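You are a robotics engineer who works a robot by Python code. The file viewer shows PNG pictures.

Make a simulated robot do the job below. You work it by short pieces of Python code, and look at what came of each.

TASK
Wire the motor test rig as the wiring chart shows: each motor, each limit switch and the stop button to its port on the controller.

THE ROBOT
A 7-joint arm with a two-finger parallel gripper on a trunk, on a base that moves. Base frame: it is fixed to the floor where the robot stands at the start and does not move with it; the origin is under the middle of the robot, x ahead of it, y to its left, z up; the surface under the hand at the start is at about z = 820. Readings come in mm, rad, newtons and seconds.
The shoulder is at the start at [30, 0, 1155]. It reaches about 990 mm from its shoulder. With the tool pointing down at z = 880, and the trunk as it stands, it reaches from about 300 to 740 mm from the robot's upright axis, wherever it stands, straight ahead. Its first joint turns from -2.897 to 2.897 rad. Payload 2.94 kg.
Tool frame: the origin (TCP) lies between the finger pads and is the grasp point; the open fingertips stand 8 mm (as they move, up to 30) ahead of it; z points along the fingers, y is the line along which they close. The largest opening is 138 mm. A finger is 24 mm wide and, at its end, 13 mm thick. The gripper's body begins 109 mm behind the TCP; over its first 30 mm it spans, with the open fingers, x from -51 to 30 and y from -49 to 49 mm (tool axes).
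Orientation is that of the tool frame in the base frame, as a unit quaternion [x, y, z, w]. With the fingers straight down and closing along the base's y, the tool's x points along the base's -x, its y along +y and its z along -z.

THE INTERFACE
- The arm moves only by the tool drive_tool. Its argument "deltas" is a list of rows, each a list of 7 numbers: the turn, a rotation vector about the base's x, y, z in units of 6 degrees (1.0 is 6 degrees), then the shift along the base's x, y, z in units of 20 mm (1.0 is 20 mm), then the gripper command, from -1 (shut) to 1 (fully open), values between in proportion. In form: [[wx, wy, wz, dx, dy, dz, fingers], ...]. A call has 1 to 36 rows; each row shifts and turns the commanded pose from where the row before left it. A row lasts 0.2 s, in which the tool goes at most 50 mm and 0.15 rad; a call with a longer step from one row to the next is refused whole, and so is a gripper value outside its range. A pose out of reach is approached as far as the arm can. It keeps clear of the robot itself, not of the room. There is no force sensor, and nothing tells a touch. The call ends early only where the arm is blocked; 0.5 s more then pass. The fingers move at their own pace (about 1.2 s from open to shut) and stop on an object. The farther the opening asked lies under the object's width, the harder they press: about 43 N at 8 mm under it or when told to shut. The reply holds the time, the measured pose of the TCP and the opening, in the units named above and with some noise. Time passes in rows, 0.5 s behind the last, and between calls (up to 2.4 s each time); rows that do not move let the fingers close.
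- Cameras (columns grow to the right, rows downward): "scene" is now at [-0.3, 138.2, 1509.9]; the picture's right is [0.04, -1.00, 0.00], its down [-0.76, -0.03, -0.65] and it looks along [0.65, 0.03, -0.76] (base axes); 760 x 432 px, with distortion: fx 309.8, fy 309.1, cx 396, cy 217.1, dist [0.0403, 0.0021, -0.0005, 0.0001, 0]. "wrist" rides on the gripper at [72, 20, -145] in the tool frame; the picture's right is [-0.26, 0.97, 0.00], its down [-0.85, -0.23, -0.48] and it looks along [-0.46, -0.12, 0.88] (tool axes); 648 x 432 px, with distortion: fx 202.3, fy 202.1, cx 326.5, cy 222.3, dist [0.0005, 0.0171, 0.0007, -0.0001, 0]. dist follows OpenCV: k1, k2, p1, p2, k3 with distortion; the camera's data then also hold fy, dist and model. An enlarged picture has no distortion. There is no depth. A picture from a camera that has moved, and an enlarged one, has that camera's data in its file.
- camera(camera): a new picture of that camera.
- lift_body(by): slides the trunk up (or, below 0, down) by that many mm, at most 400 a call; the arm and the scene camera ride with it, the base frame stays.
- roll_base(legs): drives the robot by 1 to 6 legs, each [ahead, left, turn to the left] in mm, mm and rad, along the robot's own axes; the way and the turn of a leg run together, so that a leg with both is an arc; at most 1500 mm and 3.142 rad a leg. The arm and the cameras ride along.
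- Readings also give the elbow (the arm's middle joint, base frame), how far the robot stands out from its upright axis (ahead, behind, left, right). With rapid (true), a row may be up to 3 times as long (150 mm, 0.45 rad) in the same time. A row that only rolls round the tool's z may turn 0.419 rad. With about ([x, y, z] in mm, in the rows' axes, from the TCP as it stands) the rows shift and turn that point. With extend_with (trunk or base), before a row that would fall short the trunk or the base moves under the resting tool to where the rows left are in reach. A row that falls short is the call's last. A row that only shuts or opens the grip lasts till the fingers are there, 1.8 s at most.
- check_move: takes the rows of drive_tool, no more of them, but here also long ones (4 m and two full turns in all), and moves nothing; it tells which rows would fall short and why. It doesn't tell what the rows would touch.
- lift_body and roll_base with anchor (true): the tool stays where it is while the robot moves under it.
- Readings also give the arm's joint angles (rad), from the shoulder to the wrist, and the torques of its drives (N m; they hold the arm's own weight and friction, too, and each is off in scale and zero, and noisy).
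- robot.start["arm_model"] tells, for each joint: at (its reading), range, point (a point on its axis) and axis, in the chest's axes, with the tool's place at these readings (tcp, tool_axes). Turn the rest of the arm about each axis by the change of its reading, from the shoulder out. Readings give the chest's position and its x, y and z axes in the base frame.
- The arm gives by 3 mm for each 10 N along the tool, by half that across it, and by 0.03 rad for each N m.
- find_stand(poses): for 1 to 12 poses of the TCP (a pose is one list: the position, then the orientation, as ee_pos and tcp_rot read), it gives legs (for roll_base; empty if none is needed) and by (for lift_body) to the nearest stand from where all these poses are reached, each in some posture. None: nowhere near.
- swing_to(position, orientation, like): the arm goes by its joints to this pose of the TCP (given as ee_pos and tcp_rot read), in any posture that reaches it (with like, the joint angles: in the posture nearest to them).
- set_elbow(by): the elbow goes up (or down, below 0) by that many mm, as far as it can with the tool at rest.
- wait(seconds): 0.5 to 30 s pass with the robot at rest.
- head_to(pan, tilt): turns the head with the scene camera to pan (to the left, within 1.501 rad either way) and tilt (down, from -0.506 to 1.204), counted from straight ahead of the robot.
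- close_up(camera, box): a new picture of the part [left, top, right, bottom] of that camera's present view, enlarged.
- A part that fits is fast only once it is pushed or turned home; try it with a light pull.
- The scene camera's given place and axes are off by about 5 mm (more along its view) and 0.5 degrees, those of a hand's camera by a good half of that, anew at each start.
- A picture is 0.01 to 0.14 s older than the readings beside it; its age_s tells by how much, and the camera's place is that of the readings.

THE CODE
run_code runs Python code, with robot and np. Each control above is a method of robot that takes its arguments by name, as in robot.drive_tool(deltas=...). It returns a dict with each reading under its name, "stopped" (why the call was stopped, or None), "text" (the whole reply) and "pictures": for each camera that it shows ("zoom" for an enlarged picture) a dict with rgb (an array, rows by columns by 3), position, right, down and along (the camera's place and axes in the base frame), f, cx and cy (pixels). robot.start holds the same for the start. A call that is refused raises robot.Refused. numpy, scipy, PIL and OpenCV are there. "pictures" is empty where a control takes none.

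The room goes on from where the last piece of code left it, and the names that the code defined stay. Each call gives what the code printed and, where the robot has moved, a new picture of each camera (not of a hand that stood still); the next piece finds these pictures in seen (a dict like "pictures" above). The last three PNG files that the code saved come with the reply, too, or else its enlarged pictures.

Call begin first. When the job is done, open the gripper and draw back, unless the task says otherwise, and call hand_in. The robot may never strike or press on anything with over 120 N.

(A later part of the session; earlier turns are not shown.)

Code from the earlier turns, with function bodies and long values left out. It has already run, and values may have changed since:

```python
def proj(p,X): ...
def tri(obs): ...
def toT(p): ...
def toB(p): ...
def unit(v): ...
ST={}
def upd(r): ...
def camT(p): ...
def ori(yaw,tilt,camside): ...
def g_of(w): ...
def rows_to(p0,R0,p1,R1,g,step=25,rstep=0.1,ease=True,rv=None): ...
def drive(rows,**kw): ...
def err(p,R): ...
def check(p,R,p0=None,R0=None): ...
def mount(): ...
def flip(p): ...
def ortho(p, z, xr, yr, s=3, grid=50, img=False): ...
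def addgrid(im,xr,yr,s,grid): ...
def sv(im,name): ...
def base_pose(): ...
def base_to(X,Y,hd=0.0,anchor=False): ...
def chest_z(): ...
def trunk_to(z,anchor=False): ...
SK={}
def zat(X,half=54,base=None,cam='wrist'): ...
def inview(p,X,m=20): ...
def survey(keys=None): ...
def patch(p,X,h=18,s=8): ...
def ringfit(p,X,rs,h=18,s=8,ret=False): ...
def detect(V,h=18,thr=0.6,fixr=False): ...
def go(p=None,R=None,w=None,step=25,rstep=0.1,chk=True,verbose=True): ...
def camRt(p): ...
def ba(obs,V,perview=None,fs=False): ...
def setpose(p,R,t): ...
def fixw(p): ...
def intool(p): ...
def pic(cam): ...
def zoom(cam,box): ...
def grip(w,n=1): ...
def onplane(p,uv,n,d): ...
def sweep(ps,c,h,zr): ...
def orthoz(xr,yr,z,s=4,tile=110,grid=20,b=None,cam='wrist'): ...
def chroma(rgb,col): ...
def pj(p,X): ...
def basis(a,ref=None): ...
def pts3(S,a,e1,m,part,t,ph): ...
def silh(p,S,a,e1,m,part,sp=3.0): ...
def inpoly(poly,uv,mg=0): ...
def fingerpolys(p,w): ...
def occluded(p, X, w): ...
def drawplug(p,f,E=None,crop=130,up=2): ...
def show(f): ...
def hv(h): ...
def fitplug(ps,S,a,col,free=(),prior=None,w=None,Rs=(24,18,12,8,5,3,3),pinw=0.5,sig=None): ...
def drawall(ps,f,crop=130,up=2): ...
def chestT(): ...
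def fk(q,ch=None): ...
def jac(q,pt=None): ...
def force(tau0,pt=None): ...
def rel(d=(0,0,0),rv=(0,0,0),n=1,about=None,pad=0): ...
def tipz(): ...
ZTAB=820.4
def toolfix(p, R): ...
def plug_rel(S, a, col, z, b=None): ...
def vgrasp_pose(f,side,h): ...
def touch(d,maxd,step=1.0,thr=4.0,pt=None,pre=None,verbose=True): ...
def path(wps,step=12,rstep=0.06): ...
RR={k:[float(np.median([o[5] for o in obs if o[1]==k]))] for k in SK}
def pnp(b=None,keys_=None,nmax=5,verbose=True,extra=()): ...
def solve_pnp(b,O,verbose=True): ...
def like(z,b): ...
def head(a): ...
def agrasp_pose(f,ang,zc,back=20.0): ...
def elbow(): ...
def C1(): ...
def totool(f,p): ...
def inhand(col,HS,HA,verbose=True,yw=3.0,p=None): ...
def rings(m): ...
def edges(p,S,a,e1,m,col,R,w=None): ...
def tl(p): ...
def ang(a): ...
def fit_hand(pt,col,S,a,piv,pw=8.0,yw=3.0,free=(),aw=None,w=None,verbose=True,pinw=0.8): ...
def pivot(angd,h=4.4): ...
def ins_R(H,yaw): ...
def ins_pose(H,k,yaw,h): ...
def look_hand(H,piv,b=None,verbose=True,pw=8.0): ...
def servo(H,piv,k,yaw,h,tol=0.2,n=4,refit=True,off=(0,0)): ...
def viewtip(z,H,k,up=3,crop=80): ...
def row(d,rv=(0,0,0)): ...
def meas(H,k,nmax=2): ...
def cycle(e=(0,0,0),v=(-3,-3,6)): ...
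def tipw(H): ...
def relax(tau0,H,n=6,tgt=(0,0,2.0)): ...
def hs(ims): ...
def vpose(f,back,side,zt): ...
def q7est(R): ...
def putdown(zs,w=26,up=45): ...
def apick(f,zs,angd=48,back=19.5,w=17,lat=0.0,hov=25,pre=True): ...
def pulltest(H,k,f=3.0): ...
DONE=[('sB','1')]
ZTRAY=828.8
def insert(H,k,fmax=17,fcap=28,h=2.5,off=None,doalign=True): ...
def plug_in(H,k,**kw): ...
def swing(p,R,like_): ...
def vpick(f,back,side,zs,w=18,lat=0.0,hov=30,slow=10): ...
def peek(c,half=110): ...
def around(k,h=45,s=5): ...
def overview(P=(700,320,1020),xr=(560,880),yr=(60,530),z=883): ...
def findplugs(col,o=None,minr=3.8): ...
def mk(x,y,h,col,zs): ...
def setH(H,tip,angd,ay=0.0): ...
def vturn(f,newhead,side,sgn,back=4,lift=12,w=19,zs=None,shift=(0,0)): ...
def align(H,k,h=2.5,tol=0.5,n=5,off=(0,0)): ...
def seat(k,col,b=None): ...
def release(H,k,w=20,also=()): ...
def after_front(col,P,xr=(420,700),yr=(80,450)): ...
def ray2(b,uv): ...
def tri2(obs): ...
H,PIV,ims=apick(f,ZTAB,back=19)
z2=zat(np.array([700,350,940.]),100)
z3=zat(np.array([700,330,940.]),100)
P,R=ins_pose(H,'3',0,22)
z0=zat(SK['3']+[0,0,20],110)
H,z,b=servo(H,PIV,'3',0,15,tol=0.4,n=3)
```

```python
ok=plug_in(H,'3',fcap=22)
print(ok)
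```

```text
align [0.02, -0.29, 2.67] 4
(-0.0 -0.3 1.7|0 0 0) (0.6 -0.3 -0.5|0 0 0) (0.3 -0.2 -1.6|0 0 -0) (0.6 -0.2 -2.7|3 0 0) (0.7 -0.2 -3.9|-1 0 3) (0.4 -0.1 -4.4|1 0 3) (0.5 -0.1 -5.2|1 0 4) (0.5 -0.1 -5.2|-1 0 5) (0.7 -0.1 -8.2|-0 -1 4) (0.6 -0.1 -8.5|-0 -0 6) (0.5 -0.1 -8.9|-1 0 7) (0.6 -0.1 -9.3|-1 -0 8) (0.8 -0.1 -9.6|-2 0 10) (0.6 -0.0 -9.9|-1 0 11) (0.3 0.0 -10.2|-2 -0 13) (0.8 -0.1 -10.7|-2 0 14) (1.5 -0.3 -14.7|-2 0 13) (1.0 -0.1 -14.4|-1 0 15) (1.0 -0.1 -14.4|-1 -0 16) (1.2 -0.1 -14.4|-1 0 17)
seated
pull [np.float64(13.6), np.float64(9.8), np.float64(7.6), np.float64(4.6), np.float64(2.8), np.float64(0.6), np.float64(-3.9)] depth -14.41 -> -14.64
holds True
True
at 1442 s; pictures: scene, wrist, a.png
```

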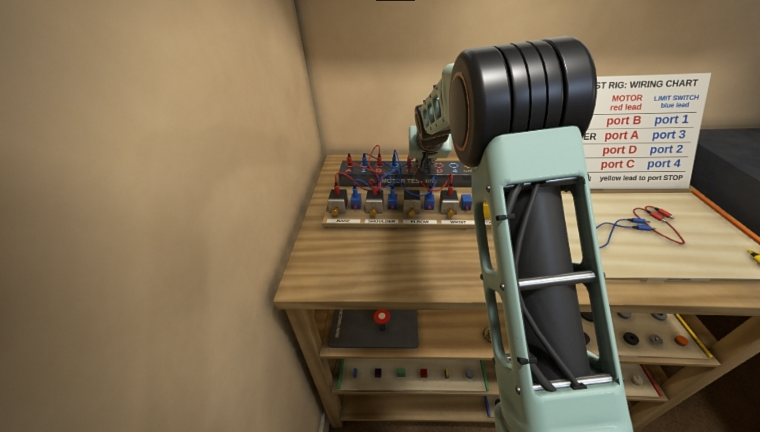

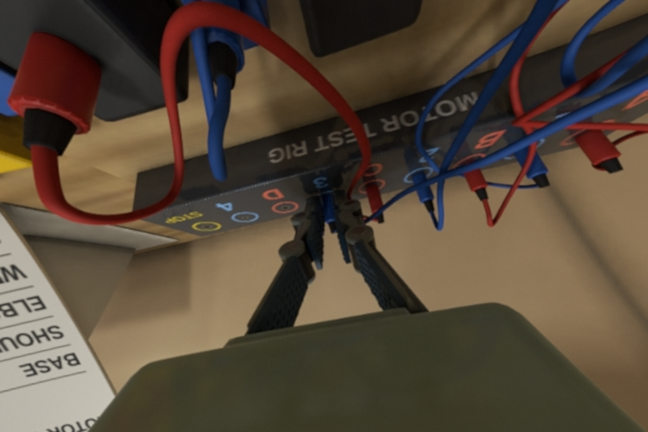

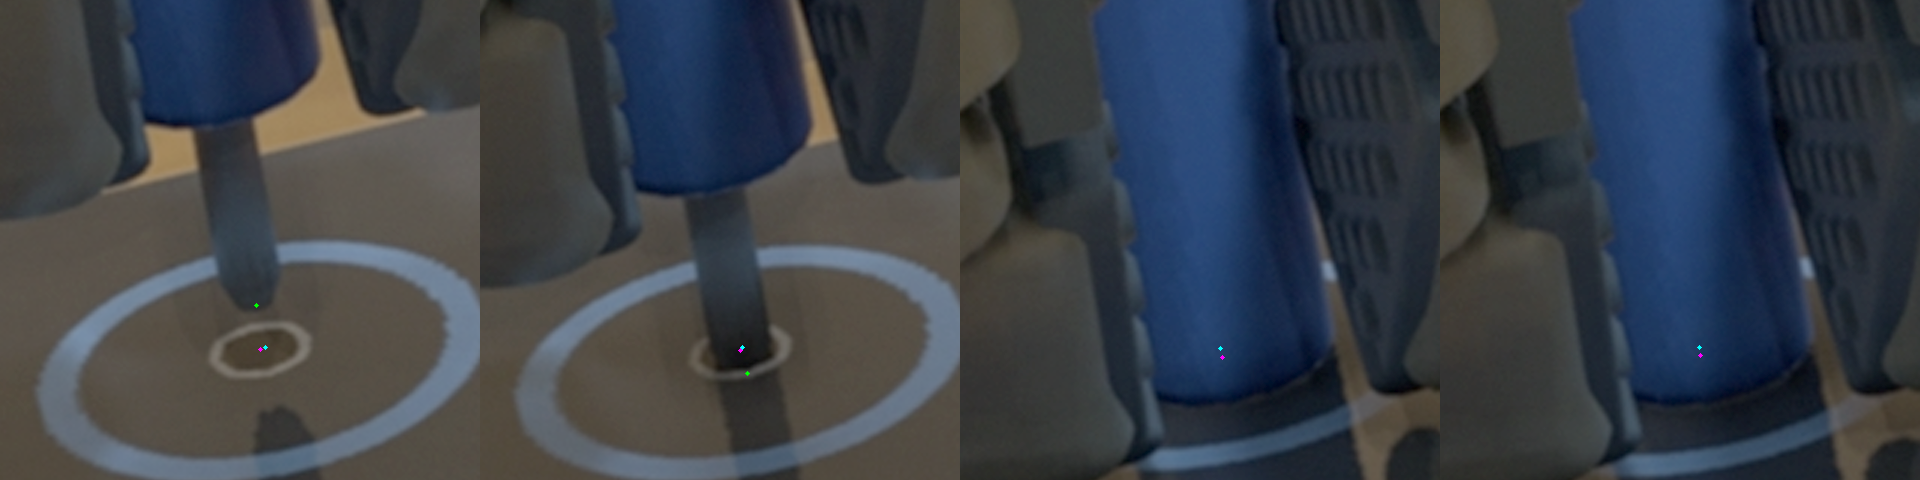

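```python
ims=release(H,'3',w=18); DONE.append(('sS','3'))
sv(hs(ims),'a.png')
go([730,250,1060],ori(0,25,-1),step=15); trunk_to(1120,anchor=True)
sv(overview((700,260,1050)),'b.png'); print(DONE)
```

```text
relaxed [-1.2 -0.1  2.8]
width 17.8
seat 3 gap -0.36 dxy [0.04, -0.1] n 117 med 0.62 pnp 5
at [ 731.8  250.4 1057.8] err [-1.8 -0.4  2.2] [ 0.2  0.1 -0. ] w 17.8 q [-0.16, 0.56, -0.06, 1.0, -0.03, 1.15, 0.13]
chest 1116.0 tcp [ 732.2  250.3 1057.3]
at [ 699.4  259.4 1052.3] err [ 0.6  0.6 -2.3] [0.  0.1 0.1] w 137.6 q [-0.13, 0.95, -0.02, 0.65, 0.02, 1.58, 0.13]
[('sB', '1'), ('mB', 'B'), ('mS', 'A'), ('sE', '2'), ('mW', 'C'), ('sS', '3')]
at 1454 s; pictures: scene, wrist, a.png, b.png
```

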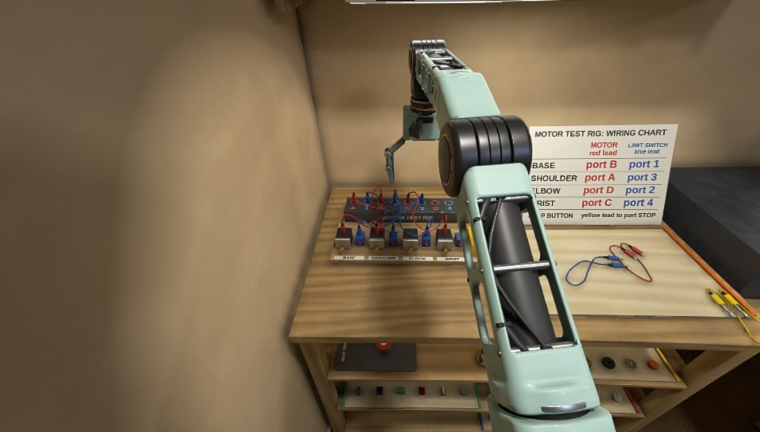

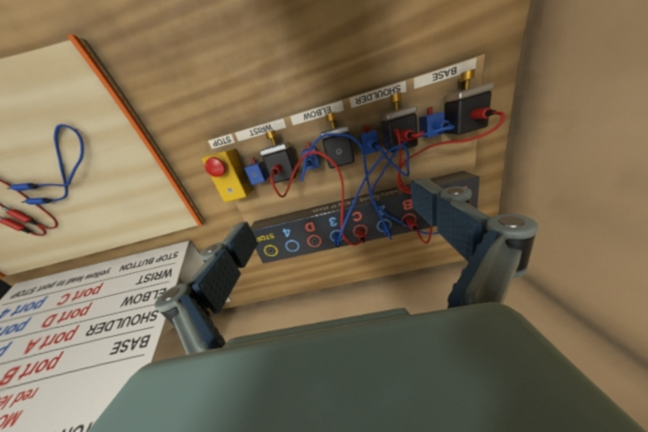

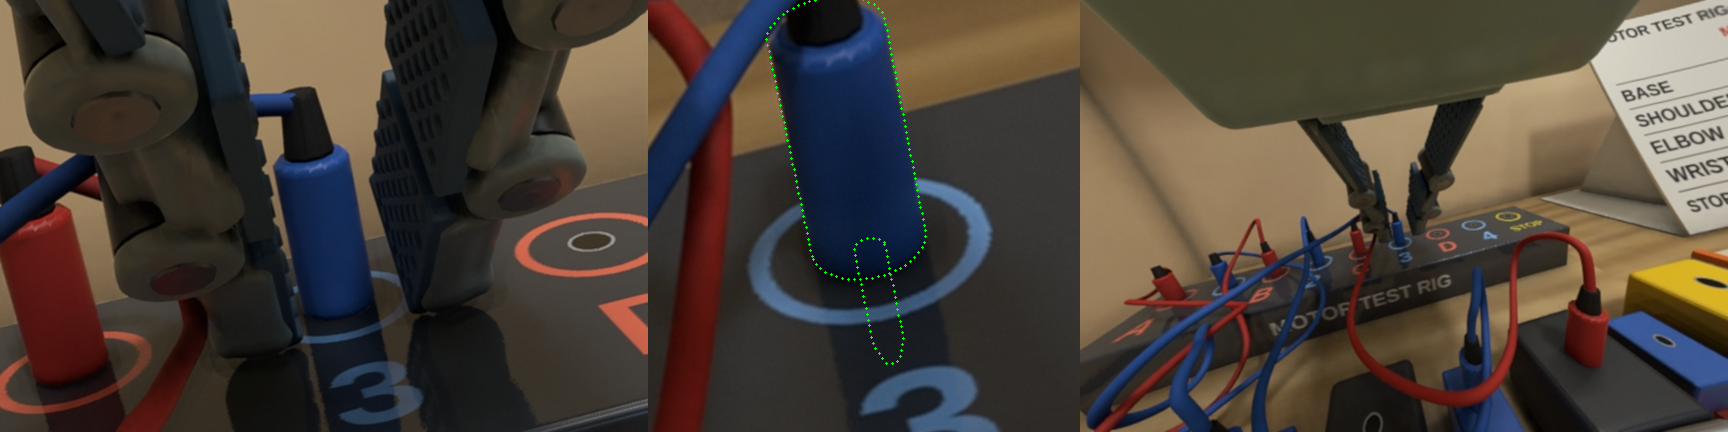

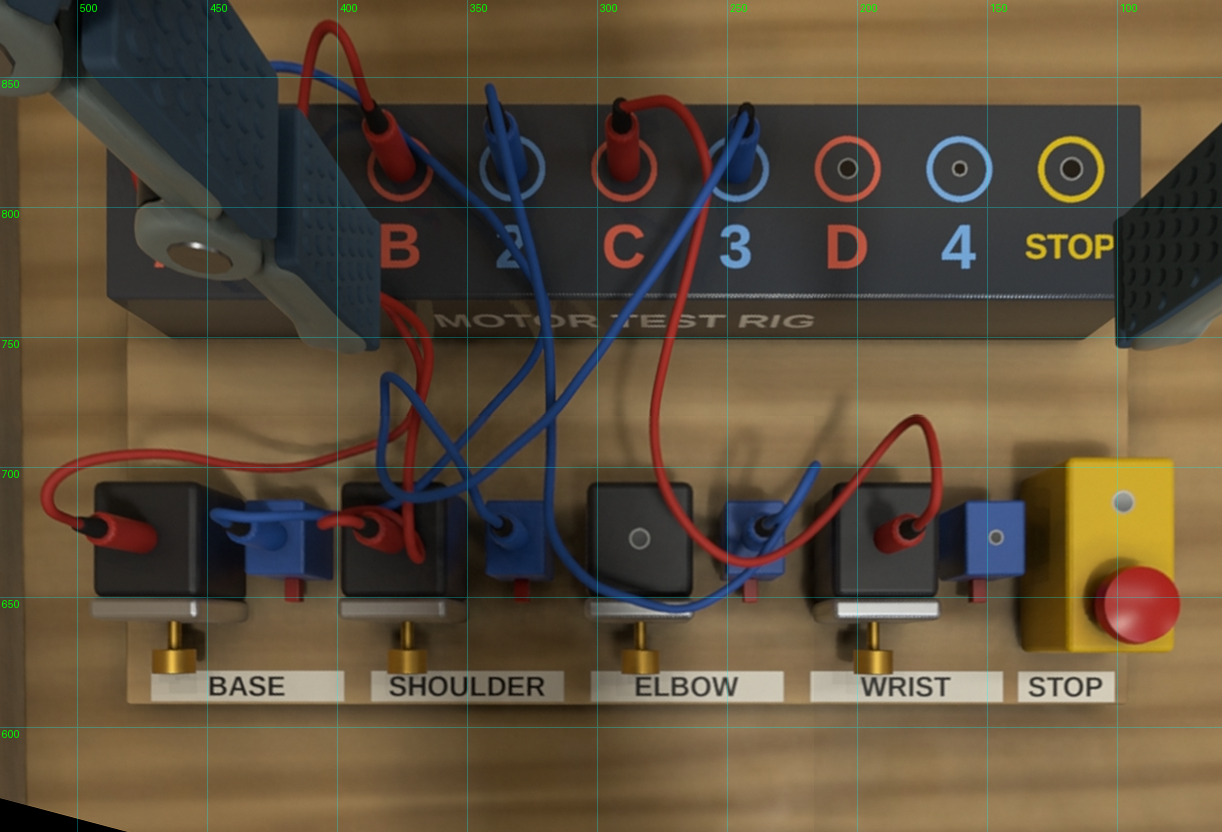

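```python
go([600,200,1120],ori(0,0,-1),step=20)
trunk_to(1170)
base_to(40,-150)
go([610,-300,980],ori(0,-8,-1),w=138,step=20)
im=orthoz((520,710),(-400,-200),ZTRAY+6,s=4.5,tile=100,grid=50); sv(im,'a.png'); L=findplugs('b'); Lr=findplugs('r')
```

```text
at [ 601.8  200.  1119.8] err [-1.8 -0.   0.2] [-0.2 -0.3 -0.1] w 137.6 q [-0.06, 0.49, -0.03, 1.25, 0.01, 1.4, 0.04]
chest 1173.1 tcp [ 600.   200.2 1173.2]
base (array([  38.6, -150.9]), 0.010999999999999954) tcp [ 618.7 -121.3 1174.3]
at [ 608.7 -300.5  978.1] err [1.3 0.5 1.9] [0.1 0.3 0. ] w 137.6 q [0.22, 0.79, -0.07, 1.33, 0.02, 1.15, -0.27]
plug 0 [ 628.  -271.7] head -99.9 area 315 len 26.3
plug 1 [ 601.6 -268.6] head -97.0 area 311 len 26.2
plug 0 [ 658.4 -350.2] head -156.6 area 318 len 26.0
plug 1 [ 646.8 -324.9] head -156.5 area 345 len 26.1
at 1465 s; pictures: scene, wrist, a.png
```

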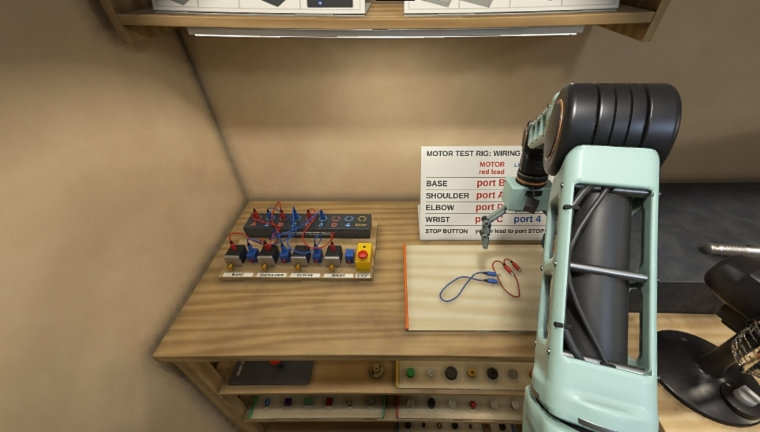

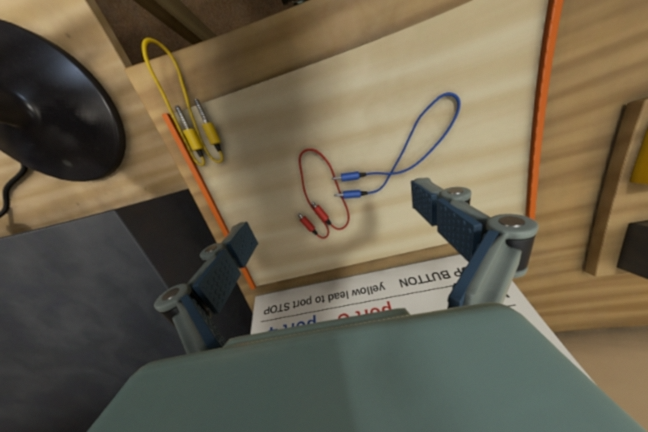

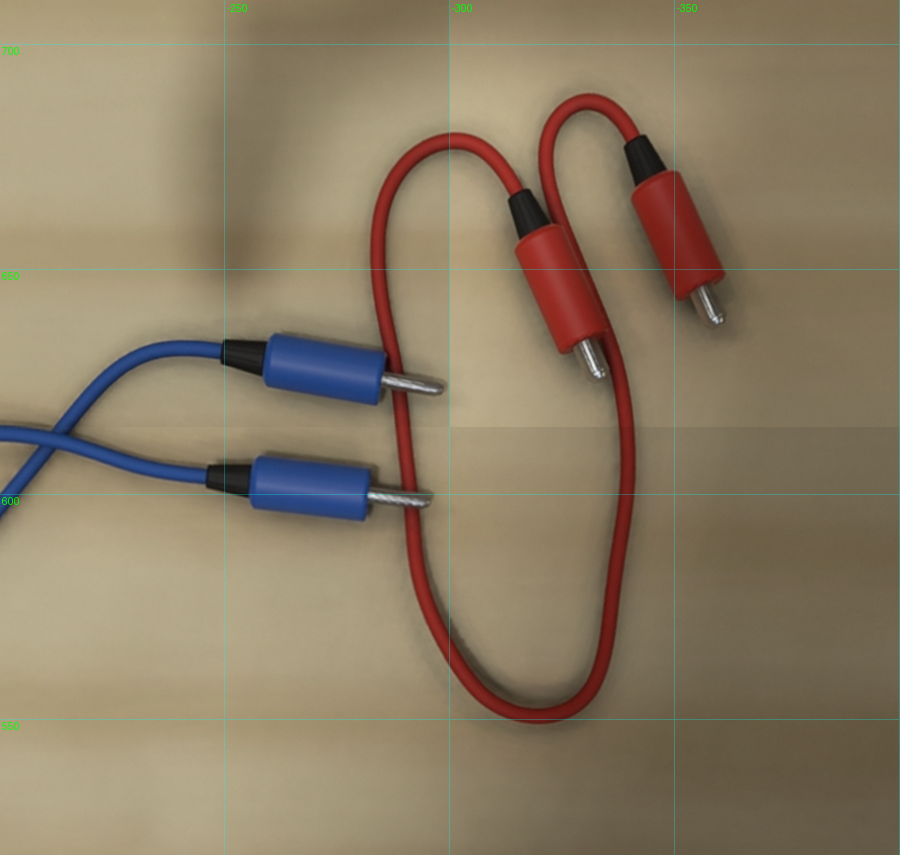

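```python
b=tl(pic('wrist'))
for uv in [(301,218),(291,249),(353,207),(361,233),(279,250),(376,233),(292,220),(363,207),(247,332),(427,312)]:
    d=ray2(b,np.array(uv,float)); 
    print(uv,[np.round(b['position']+d*(x-b['position'][0])/d[0],1).tolist() for x in (9,12)])
```

```text
(301, 218) [[9.0, -20.0, -6.6], [12.0, -18.3, -13.1]]
(291, 249) [[9.0, -21.9, -47.1], [12.0, -20.0, -51.7]]
(353, 207) [[9.0, 21.1, -9.3], [12.0, 20.9, -15.7]]
(361, 233) [[9.0, 21.3, -46.7], [12.0, 21.1, -51.4]]
(279, 250) [[9.0, -30.0, -45.2], [12.0, -27.8, -49.9]]
(376, 233) [[9.0, 29.3, -50.2], [12.0, 28.8, -54.7]]
(292, 220) [[9.0, -27.5, -6.3], [12.0, -25.4, -12.8]]
(363, 207) [[9.0, 28.0, -13.3], [12.0, 27.5, -19.6]]
(247, 332) [[9.0, -31.8, -98.2], [12.0, -29.5, -100.5]]
(427, 312) [[9.0, 34.6, -102.7], [12.0, 33.8, -104.8]]
at 1465 s; pictures: none, as the robot has not moved
```

```python
f=L[1]
go([605,-235,975],ori(83,-20,-1),w=24,step=20); print(elbow())
H,PIV,ims=apick(f,ZTRAY,lat=-1.2)
sv(hs(ims),'a.png')
```

```text
at [ 605.5 -234.7  976.1] err [-0.5 -0.3 -1.1] [ 0.2 -0.1  0.2] w 24.0 q [0.06, 0.7, 0.1, 1.56, -0.49, 1.0, -1.13]
[ 325.1 -161.7 1424.1]
at [ 605.2 -251.   921.1] err [-1.5  0.5 -0.7] [-0.2  0.1 -0. ] w 22.1 q [-0.24, 0.97, -0.12, 1.47, -0.78, 1.14, -0.78]
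elbow [ 377.   -74.9 1347.2]
S [601.87, -282.95, 834.74] a [-0.116, -0.993, 0.0] head -96.7 n 183 med 0.54 {'rb': 5.95, 'Lb': 26.1, 'rp': 1.6, 'Lp': 13.9, 'ct': 2.5, 'rt': 0.9, 'rr': 3.7}
corr [ 1.8 -1.2  1.3] [-0.1  0.1  0.3]
S [601.63, -284.88, 834.75] a [-0.117, -0.993, -0.0] head -96.7 n 162 med 0.46 {'rb': 5.95, 'Lb': 26.1, 'rp': 1.6, 'Lp': 13.9, 'ct': 2.5, 'rt': 0.9, 'rr': 3.7}
corr [-0.4 -1.2 -0.7] [-0.1 -0.1  0.4]
touch [(1.0, 0.0, 834.6), (2.0, -0.2, 833.5), (3.0, -0.2, 833.0), (4.0, -0.0, 831.8), (5.0, -0.1, 830.7), (6.0, 2.2, 830.6), (7.0, 5.2, 830.6)]
width 12.1
contact height 1.24 table-based S [4.08, 1.08, 36.72] ang 41.9
hand S [1.54, -0.77, 42.65] ang 28.37 ay -3.78 tip [8.13, -1.69, 54.85] pivoff 0.03 back 21.7 n 79 med 0.53 {}
hand S [2.89, -0.38, 40.2] ang 34.99 ay -2.37 tip [10.85, -0.95, 51.57] pivoff 0.02 back 20.3 n 103 med 0.57 {}
at 1481 s; pictures: scene, wrist, a.png
```

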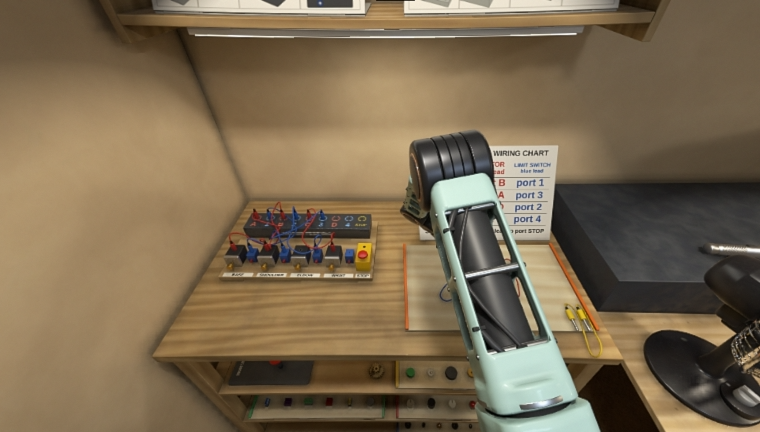

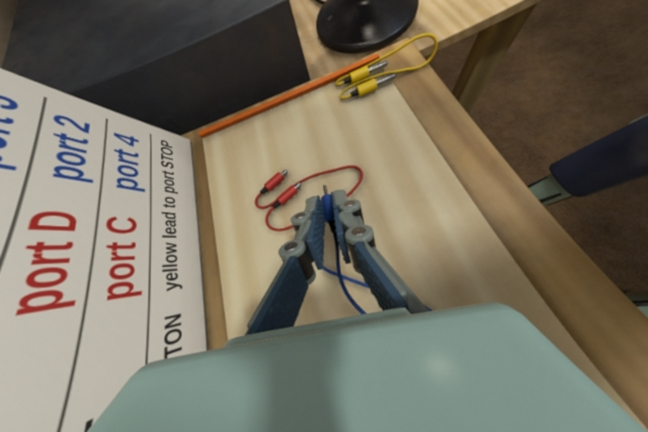

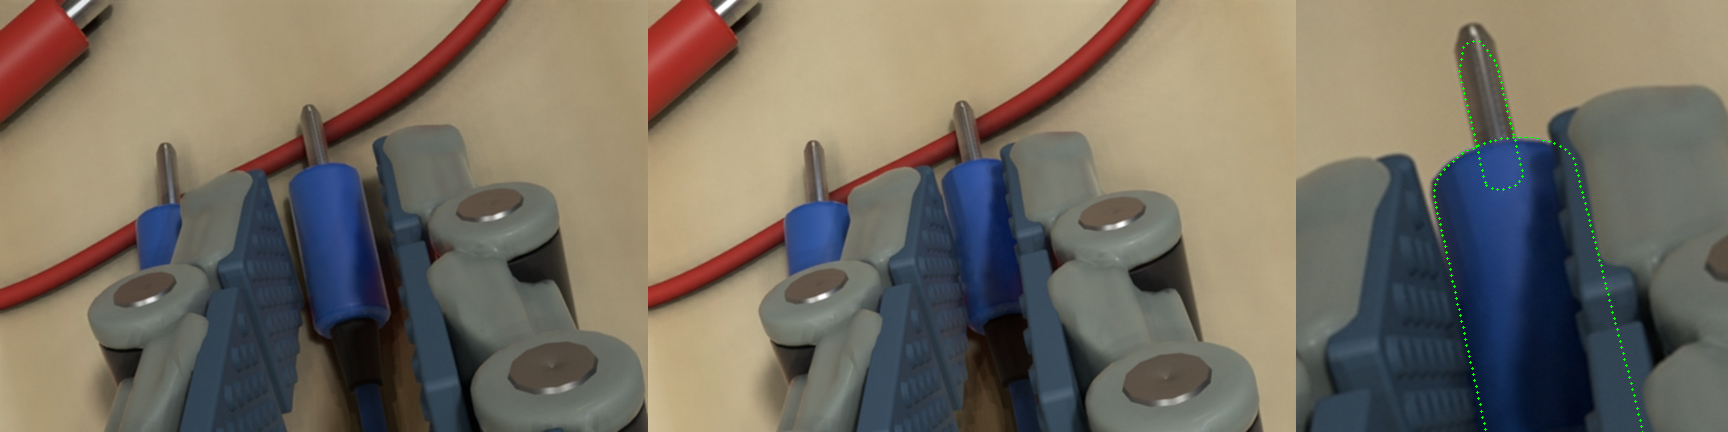

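```python
H=setH(H,[13.6,0.7,47.0],42.5); H,z,b=look_hand(H,PIV); i1=drawall([tl(z)],H,crop=108)
path([([600,-235,1000],ori(83,-25,-1)),([590,-225,1100],ori(45,-5,-1)),([570,-210,1190],ori(0,10,-1)),([550,-200,1250],ori(0,20,-1))],step=12,rstep=0.08)
print(elbow())
robot.wait(seconds=1.0)
H,z,b=look_hand(H,PIV)
sv(hs([i1,drawall([tl(z)],H,crop=108),peek([570,-200,1000],130)]),'a.png')
```

```text
hand S [4.2, -0.09, 37.75] ang 42.43 ay -1.77 tip [13.57, -0.52, 48.0] pivoff 0.03 back 19.2 n 119 med 0.5 {}
at [ 550.6 -201.1 1248.9] err [-0.6  1.1  1.1] [ 0.1 -0.2 -0.1] w 12.1 q [0.11, 0.02, -0.03, 1.72, 0.05, 1.06, -0.15]
[ 110.1 -155.9 1531.6]
hand S [4.32, -0.13, 37.47] ang 43.25 ay -1.69 tip [13.84, -0.53, 47.59] pivoff 0.03 back 19.1 n 111 med 0.49 {}
at 1491 s; pictures: scene, wrist, a.png
```

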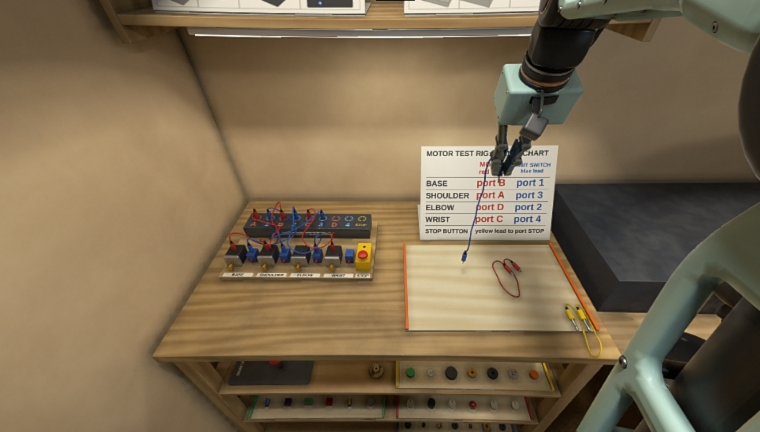

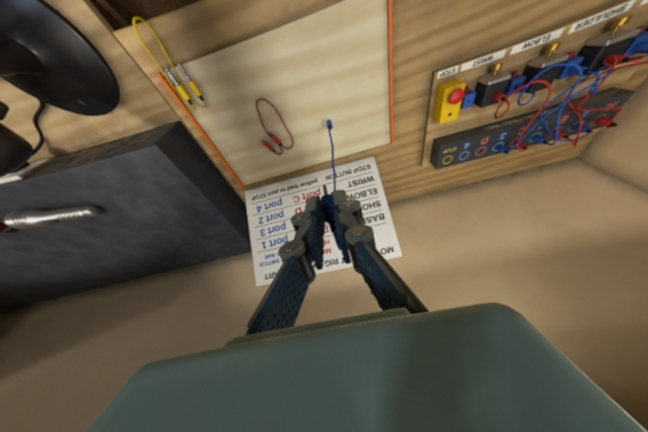

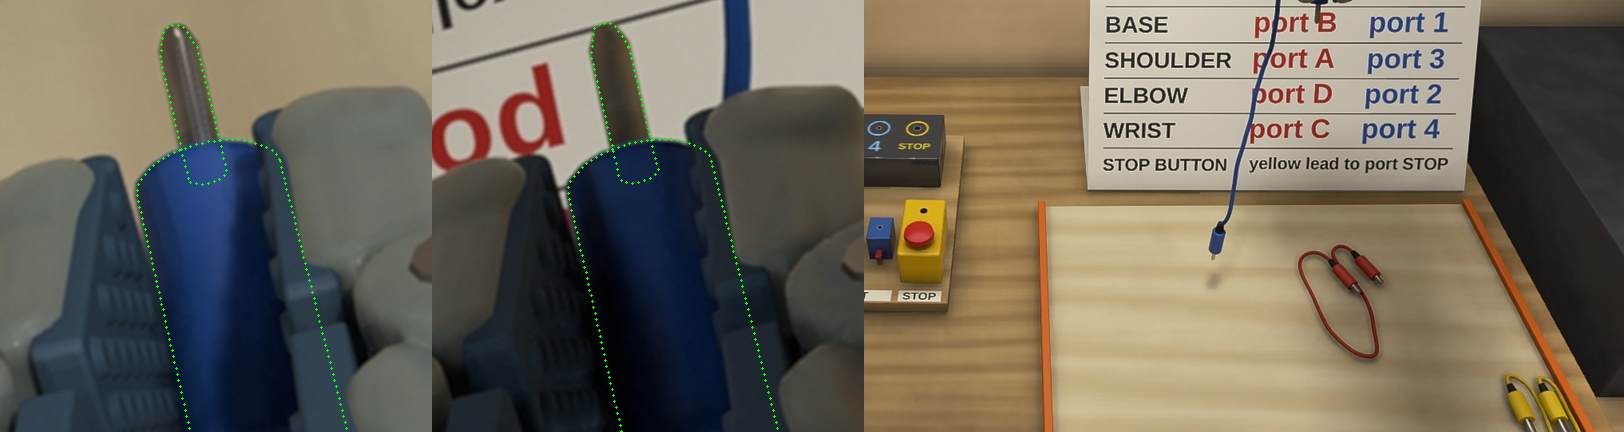

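```python
go([505,-180,1255],step=8)
base_to(-50,110)
go([428,165,1235],ori(0,20,-1),step=8); robot.wait(seconds=2.0)
bw=pic('wrist'); bs=pic('scene'); print(elbow())
```

```text
at [ 504.8 -178.  1255.7] err [ 0.2 -2.  -0.7] [-0.   0.   0.1] w 12.1 q [-0.18, -0.12, -0.25, 1.84, -0.01, 1.06, -0.06]
base (array([-49. , 108.8]), 0.013999999999999957) tcp [ 416.9   83.6 1254.4]
at [ 427.9  165.8 1235.7] err [ 0.1 -0.8 -0.7] [ 0.1 -0.3 -0.3] w 12.1 q [-0.26, -0.06, -0.12, 1.85, -0.07, 1.01, 0.18]
[  -9.2  109.7 1533.8]
at 1502 s; pictures: scene, wrist
```

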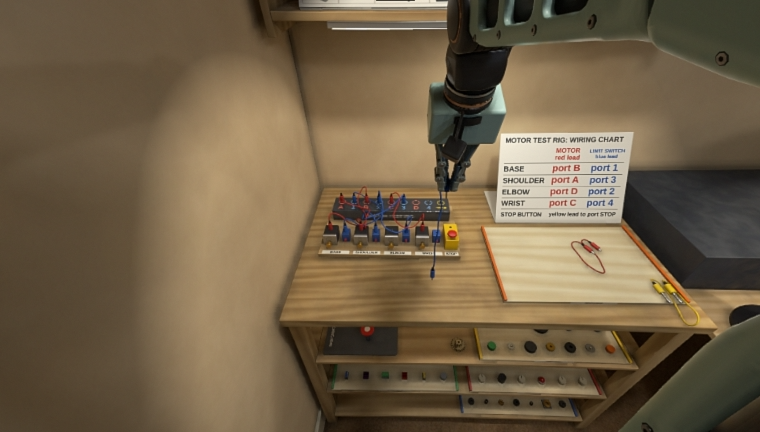

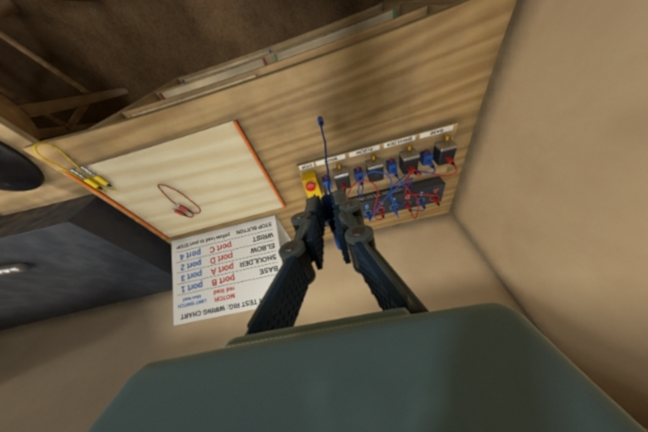

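```python
X,e=tri2([(bw,(320,121)),(bs,(432.5,273))]); print(X,e)
dz=X[2]-27-ZTAB; dx=525-X[0]; dy=215-X[1]; p=ST['p'].copy(); R=ST['R']
p1=p+[dx,dy,-dz+4]; go(p1,step=8); robot.wait(seconds=1.0)
path([(p1+[0,-15,-12],R),(p1+[0,-60,-55],R),(p1+[20,-75,-110],ori(0,28,-1))],step=7)
trunk_to(1030,anchor=True)
P,R=ins_pose(H,'sW',-8,110)
path([([550,150,1030],ori(-5,38,-1)),(P,R)],step=9)
trunk_to(965,anchor=True)
print(elbow())
sv(hs([flip(pic('wrist')),flip(zat(SK['sW']+[0,0,20],90))]),'a.png')
```

```text
[471.  165.7 922.7] [[-2.1, 0.0], [-1.6, -0.4]]
at [ 480.3  216.6 1161.9] err [ 1.7 -1.5  2.5] [-0.   0.4  0.1] w 12.1 q [-0.3, 0.14, -0.08, 1.83, -0.1, 0.83, 0.3]
at [ 504.2  138.8 1057. ] err [-2.3  1.4 -2.6] [-0.1 -0.4  0.2] w 12.1 q [-0.15, 0.25, -0.12, 2.08, -0.01, 0.34, 0.08]
chest 1032.9 tcp [ 504.7  136.8 1057.3]
at [ 652.3  144.8 1026.3] err [ 0.5 -0.8 -0.9] [0.3 0.2 0. ] w 12.1 q [-0.26, 0.38, -0.2, 1.67, -0.28, 0.36, 0.48]
chest 964.8 tcp [ 652.2  144.7 1025.9]
[ 124.1  139.4 1291.7]
at 1521 s; pictures: scene, wrist, a.png
```

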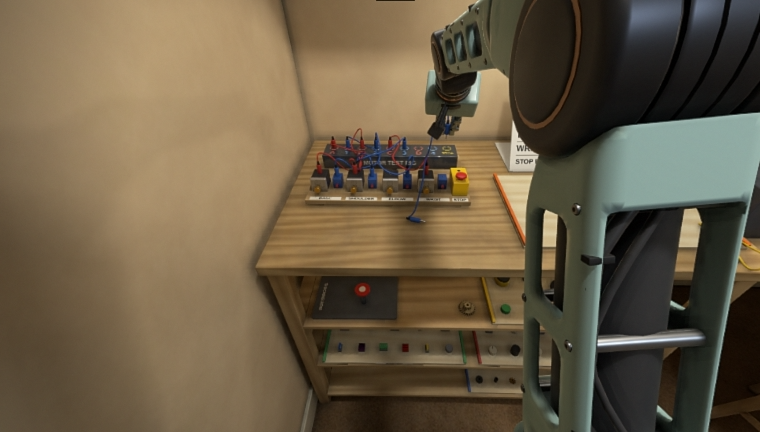

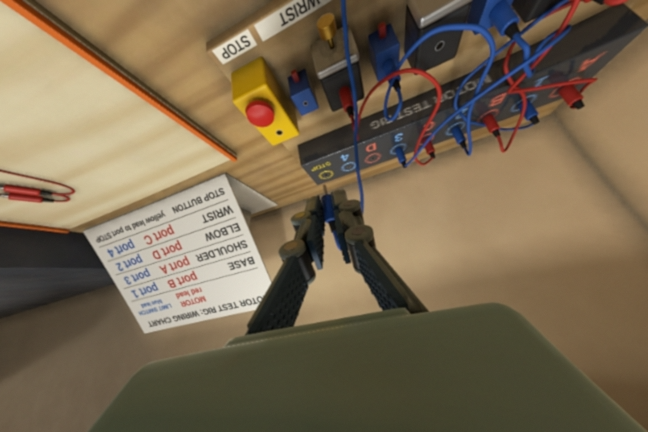

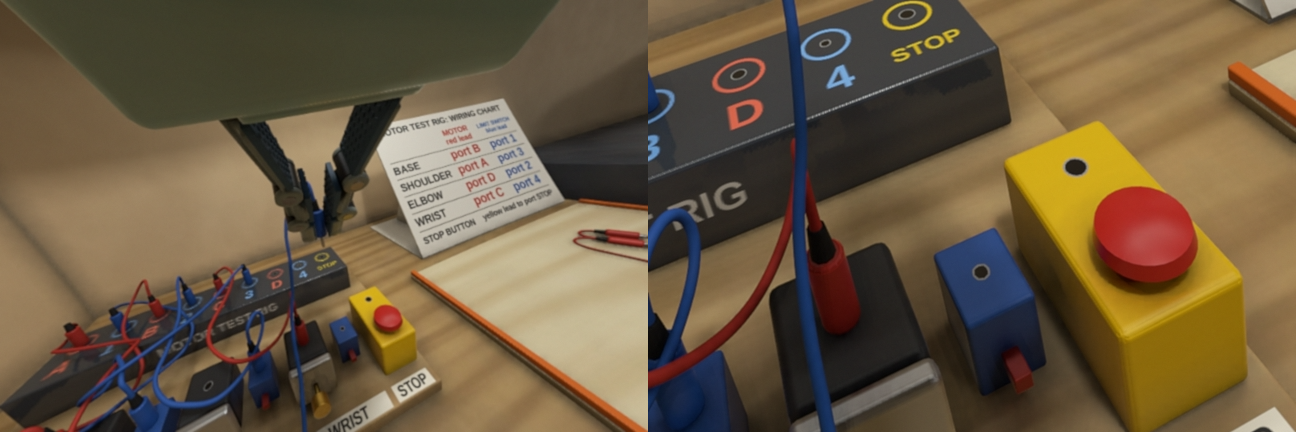

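```python
P,R=ins_pose(H,'sW',-8,50); go(P,R,step=8)
b=pnp(); im=orthoz((615,715),(70,200),883.2,s=6,tile=70,grid=10,b=b); im2=orthoz((620,670),(70,130),893,s=6,tile=70,grid=10,b=b)
sv(im,'b.png'); sv(im2,'c.png'); print(b['position'])
H,z,b=servo(H,PIV,'sW',-8,15,tol=0.4,n=3)
sv(hs([flip(z),flip(zat(SK['sW']+[0,0,20],110))]),'a.png'); print(elbow())
```

```text
at [652.6 144.  964.2] err [0.2 0.  1.2] [-0.  -0.  -0.2] w 12.1 q [-0.22, 0.37, -0.16, 1.66, -0.26, 0.38, 0.45]
pnp ['sW', 'mE', 'st'] dt [-0.4, 0.54, 0.49] dr [-0.02, -0.0, 0.07] res 0.14 tp-ee [0.8, 1.3, 1.2]
[ 502.1  181.8 1022.8]
servo e [-0.44, -2.04, -35.28] rv [-0.3, -0.6, -0.4] ang 43.9 tip [14.06, -0.35, 47.3] pnp 3 med 1.09
servo e [-1.59, 0.58, 0.89] rv [-0.2, 0.6, 0.1] ang 43.3 tip [13.87, -0.35, 47.54] pnp 2 med 0.94
servo e [0.58, -0.5, 0.51] rv [-0.4, 0.5, -0.0] ang 43.4 tip [13.88, -0.29, 47.51] pnp 2 med 0.72
servo e [0.9, -4.36, -0.38] rv [-3.8, -0.6, -0.0] ang 45.0 tip [14.57, 3.63, 46.81] pnp 3 med 0.91
[ 146.   151.5 1281.2]
at 1529 s; pictures: scene, wrist, b.png, c.png, a.png
```

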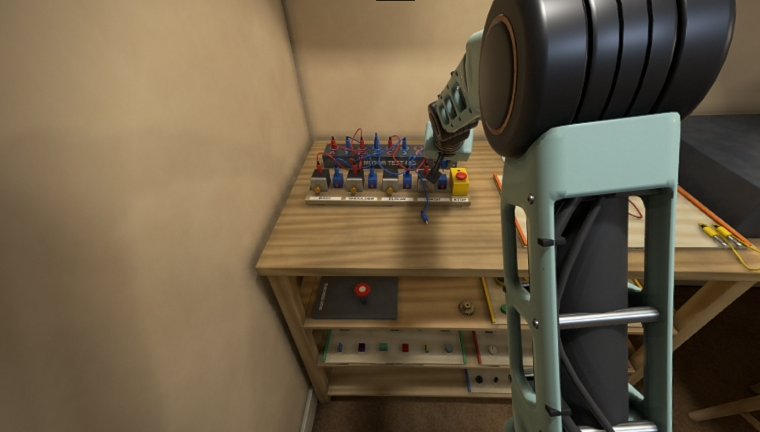

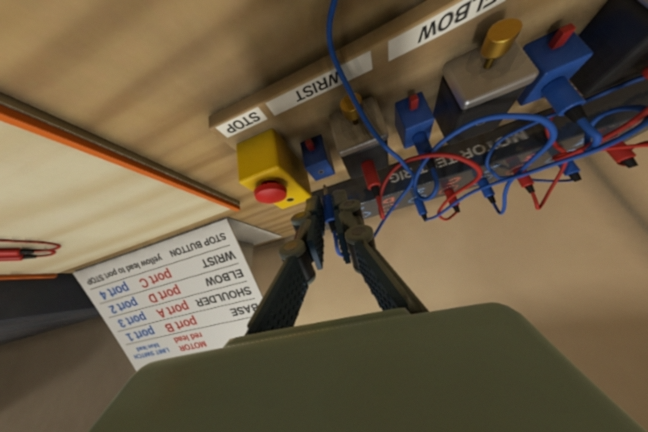

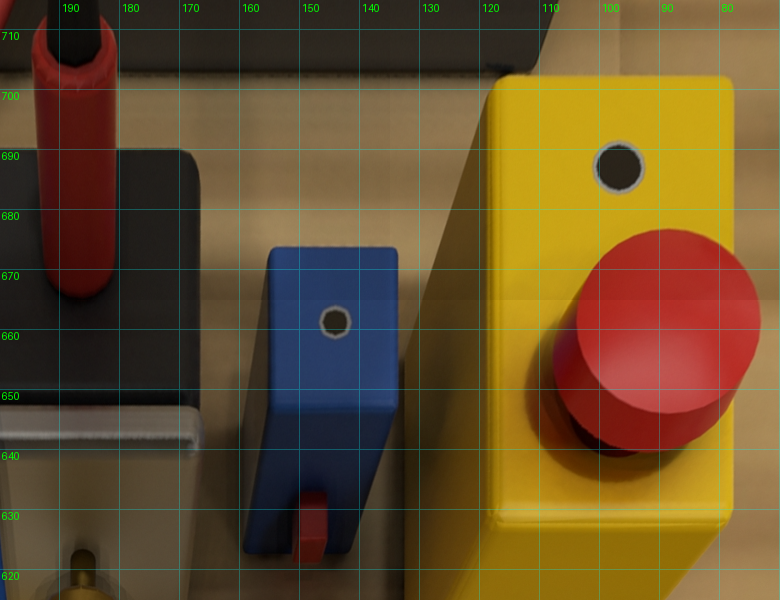

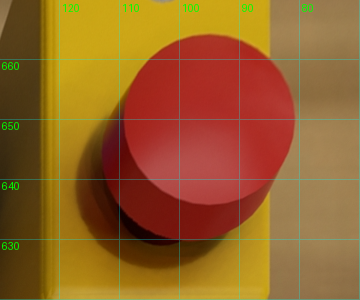

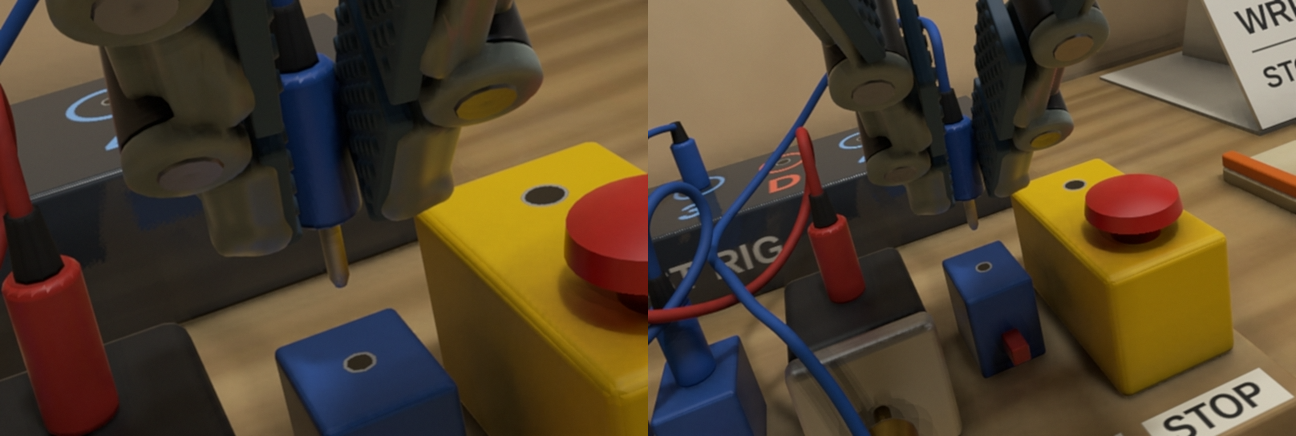

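```python
H=setH(H,[13.86,-0.4,47.55],43.3,-1.5)
H,z,b=servo(H,PIV,'sW',-8,6,tol=0.4,n=2,refit=False)
i0=viewtip(z,H,'sW'); i1=flip(zat(SK['sW']+[0,0,10],80))
sv(hs([i0,i1]),'a.png')
```

```text
servo e [0.58, -0.29, -9.37] rv [-0.3, 0.7, -0.1] ang 43.3 tip [13.86, -0.4, 47.55] pnp 2 med 0.91
servo e [-1.21, 0.37, 0.23] rv [0.3, 0.2, -0.1] ang 43.3 tip [13.86, -0.4, 47.55] pnp 1 med 0.91
servo e [0.44, 0.23, 0.03] rv [0.2, 0.2, -0.0] ang 43.3 tip [13.86, -0.4, 47.55] pnp 1 med 0.91
at 1530 s; pictures: scene, wrist, a.png
```

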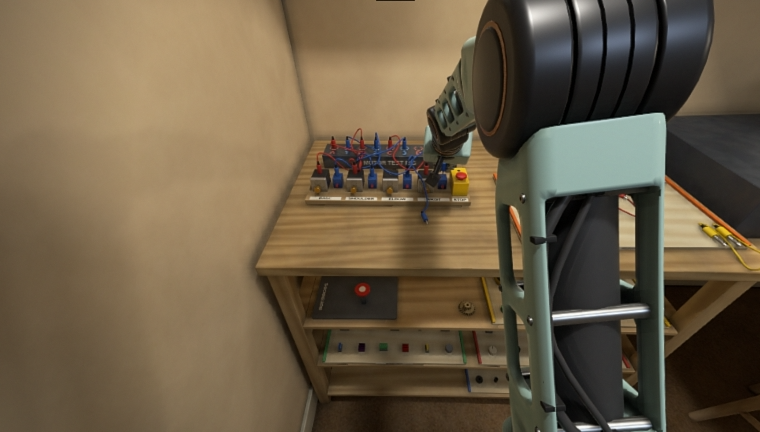

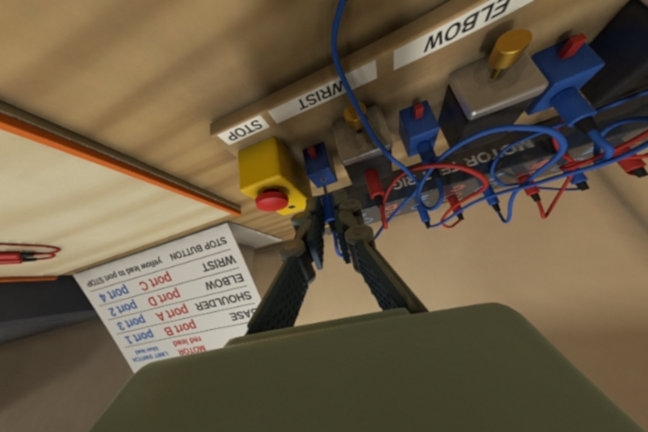

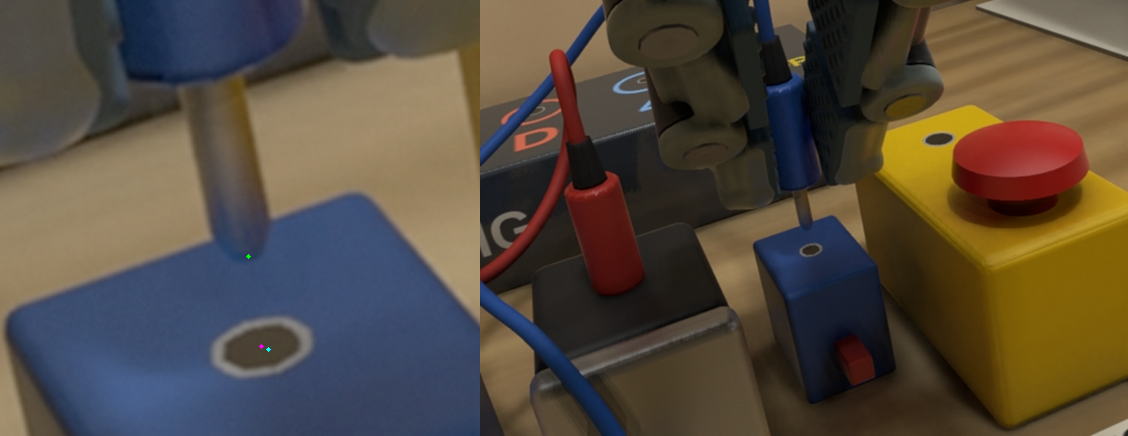

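```python
for i in range(3):
    b=pnp(); 
b=pic('wrist')
for k in ('mE','st','S','4','D'):
    z=zat(SK[k],54,b); r=ringfit(z,SK[k],RR[k],h=14); print(k,proj(b,SK[k]),r)
```

```text
pnp ['sW'] dt [-0.38, -0.37, -0.48] dr [-0.0, 0.02, -0.01] res 0.01 tp-ee [0.5, 0.5, 0.7]
pnp ['sW'] dt [-0.38, -0.37, -0.48] dr [-0.0, 0.02, -0.01] res 0.01 tp-ee [0.5, 0.5, 0.7]
pnp ['sW'] dt [-0.38, -0.37, -0.48] dr [-0.0, 0.02, -0.01] res 0.01 tp-ee [0.5, 0.5, 0.7]
mE [487.5 130.6] (0.1474953293800354, 3.65, array([666.2, 279.6, 881.2]), array([[[39, 36, 33],
        [38, 35, 31],
        [38, 35, 31],
        ...,
        [30, 26, 23],
        [30, 27, 23],
        [30, 27, 23]],

       [[38, 36, 33],
        [38, 35, 32],
        [38, 35, 31],
        ...,
        [30, 27, 23],
        [30, 28, 23],
        [30, 27, 23]],

       [[37, 36, 32],
        [38, 36, 33],
        [38, 35, 31],
        ...,
        [29, 26, 22],
        [30, 28, 23],
        [29, 27, 23]],

       ...,

       [[27, 23, 19],
        [27, 23, 19],
        [28, 24, 20],
        ...,
        [39, 36, 33],
        [38, 35, 33],
        [37, 34, 32]],

       [[25, 21, 17],
        [27, 22, 19],
        [26, 22, 18],
        ...,
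        [39, 36, 33],
        [36, 33, 31],
        [36, 34, 31]],

       [[25, 22, 19],
        [25, 21, 17],
        [27, 22, 19],
        ...,
        [38, 35, 32],
        [37, 34, 32],
        [35, 33, 31]]], shape=(224, 224, 3), dtype=uint8), (np.float64(137.25193482637405), np.float64(169.85716941952705)))
st [291.1 206.4] (0.9428304433822632, 4.1, array([688.4,  97. , 883.3]), array([[[ 95,  74,  31],
        [ 94,  74,  31],
        [ 93,  72,  31],
        ...,
        [206, 170,  23],
        [206, 169,  22],
        [205, 168,  22]],

       [[ 94,  73,  31],
        [ 93,  73,  31],
        [ 92,  71,  31],
        ...,
        [206, 169,  23],
        [205, 168,  22],
        [205, 168,  23]],

       [[ 93,  73,  31],
        [ 92,  72,  31],
        [ 91,  71,  30],
        ...,
        [205, 168,  23],
        [205, 168,  23],
        [205, 169,  23]],

       ...,

       [[187, 150,  23],
        [187, 151,  24],
        [187, 151,  25],
        ...,
        [166,  45,  36],
        [166,  44,  35],
        [166,  44,  35]],

       [[187, 150,  24],
        [187, 151,  25],
        [187, 151,  25],
        ...,
        [166,  45,  36],
        [166,  44,  35],
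        [167,  44,  35]],

       [[187, 151,  24],
        [186, 150,  25],
        [186, 150,  25],
        ...,
        [166,  45,  36],
        [166,  44,  35],
        [167,  45,  36]]], shape=(224, 224, 3), dtype=uint8), (np.float64(111.61264953017235), np.float64(99.9970621005632)))
S [338.4 228.1] (0.22788499295711517, 4.1, array([807.9, 119. , 883.2]), array([[[28, 24, 15],
        [27, 23, 15],
        [27, 23, 15],
        ...,
        [17, 33, 64],
        [17, 33, 65],
        [17, 34, 66]],

       [[28, 24, 15],
        [27, 23, 15],
        [27, 23, 15],
        ...,
        [17, 33, 65],
        [17, 34, 65],
        [18, 34, 66]],

       [[28, 24, 15],
        [28, 23, 15],
        [27, 23, 15],
        ...,
        [17, 33, 65],
        [17, 34, 66],
        [18, 35, 66]],

       ...,

       [[49, 43, 29],
        [46, 41, 28],
        [44, 39, 27],
        ...,
        [86, 80, 70],
        [85, 79, 70],
        [85, 79, 70]],

       [[49, 43, 30],
        [47, 41, 29],
        [44, 39, 27],
        ...,
        [86, 80, 70],
        [85, 79, 70],
        [85, 79, 70]],

       [[49, 43, 30],
        [47, 42, 29],
        [45, 40, 27],
        ...,
        [85, 80, 70],
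        [85, 79, 70],
        [85, 79, 70]]], shape=(224, 224, 3), dtype=uint8), (np.float64(92.13735869526863), np.float64(167.4507755637169)))
4 [363.9 221. ] (0.25532519817352295, 2.65, array([813.9, 162.8, 883.3]), array([[[92, 85, 75],
        [92, 85, 75],
        [92, 84, 75],
        ...,
        [64, 57, 39],
        [65, 58, 39],
        [65, 58, 40]],

       [[92, 85, 75],
        [92, 85, 75],
        [92, 84, 75],
        ...,
        [64, 57, 39],
        [65, 58, 39],
        [65, 58, 40]],

       [[92, 85, 75],
        [92, 85, 75],
        [92, 84, 75],
        ...,
        [64, 57, 39],
        [65, 58, 39],
        [65, 58, 40]],

       ...,

       [[90, 82, 73],
        [90, 82, 73],
        [90, 82, 73],
        ...,
        [62, 53, 37],
        [62, 54, 37],
        [62, 55, 37]],

       [[90, 83, 73],
        [90, 82, 73],
        [90, 82, 73],
        ...,
        [62, 54, 37],
        [62, 55, 37],
        [62, 55, 37]],

       [[90, 83, 73],
        [90, 83, 73],
        [90, 82, 73],
        ...,
        [62, 54, 37],
        [62, 55, 37],
        [62, 55, 37]]], shape=(224, 224, 3), dtype=uint8), (np.float64(85.98182406462729), np.float64(120.53280809521675)))
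D [390.9 213.3] (0.3434002101421356, 3.65, array([823.1, 197.8, 883.1]), array([[[ 86,  77,  70],
        [ 86,  77,  70],
        [ 86,  78,  70],
        ...,
        [ 99,  32,  26],
        [ 98,  31,  25],
        [ 97,  31,  24]],

       [[ 86,  77,  70],
        [ 86,  77,  70],
        [ 86,  78,  70],
        ...,
        [ 99,  32,  26],
        [ 98,  31,  25],
        [ 96,  31,  24]],

       [[ 86,  77,  70],
        [ 86,  77,  70],
        [ 86,  78,  70],
        ...,
        [ 99,  32,  26],
        [ 98,  31,  25],
        [ 96,  30,  24]],

       ...,

       [[ 50,  77, 134],
        [ 49,  77, 133],
        [ 48,  75, 132],
        ...,
        [ 95,  28,  24],
        [ 94,  28,  24],
        [ 92,  27,  23]],

       [[ 49,  77, 134],
        [ 49,  76, 133],
        [ 48,  75, 132],
        ...,
        [ 94,  28,  24],
        [ 94,  28,  24],
        [ 92,  27,  23]],

       [[ 49,  76, 133],
        [ 49,  76, 132],
        [ 48,  74, 131],
        ...,
        [ 95,  29,  25],
        [ 93,  28,  24],
        [ 92,  27,  23]]], shape=(224, 224, 3), dtype=uint8), (np.float64(148.77105101943016), np.float64(47.82707008719444)))
at 1530 s; pictures: 3975_zoom.png, 3976_zoom.png, 3977_zoom.png
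```

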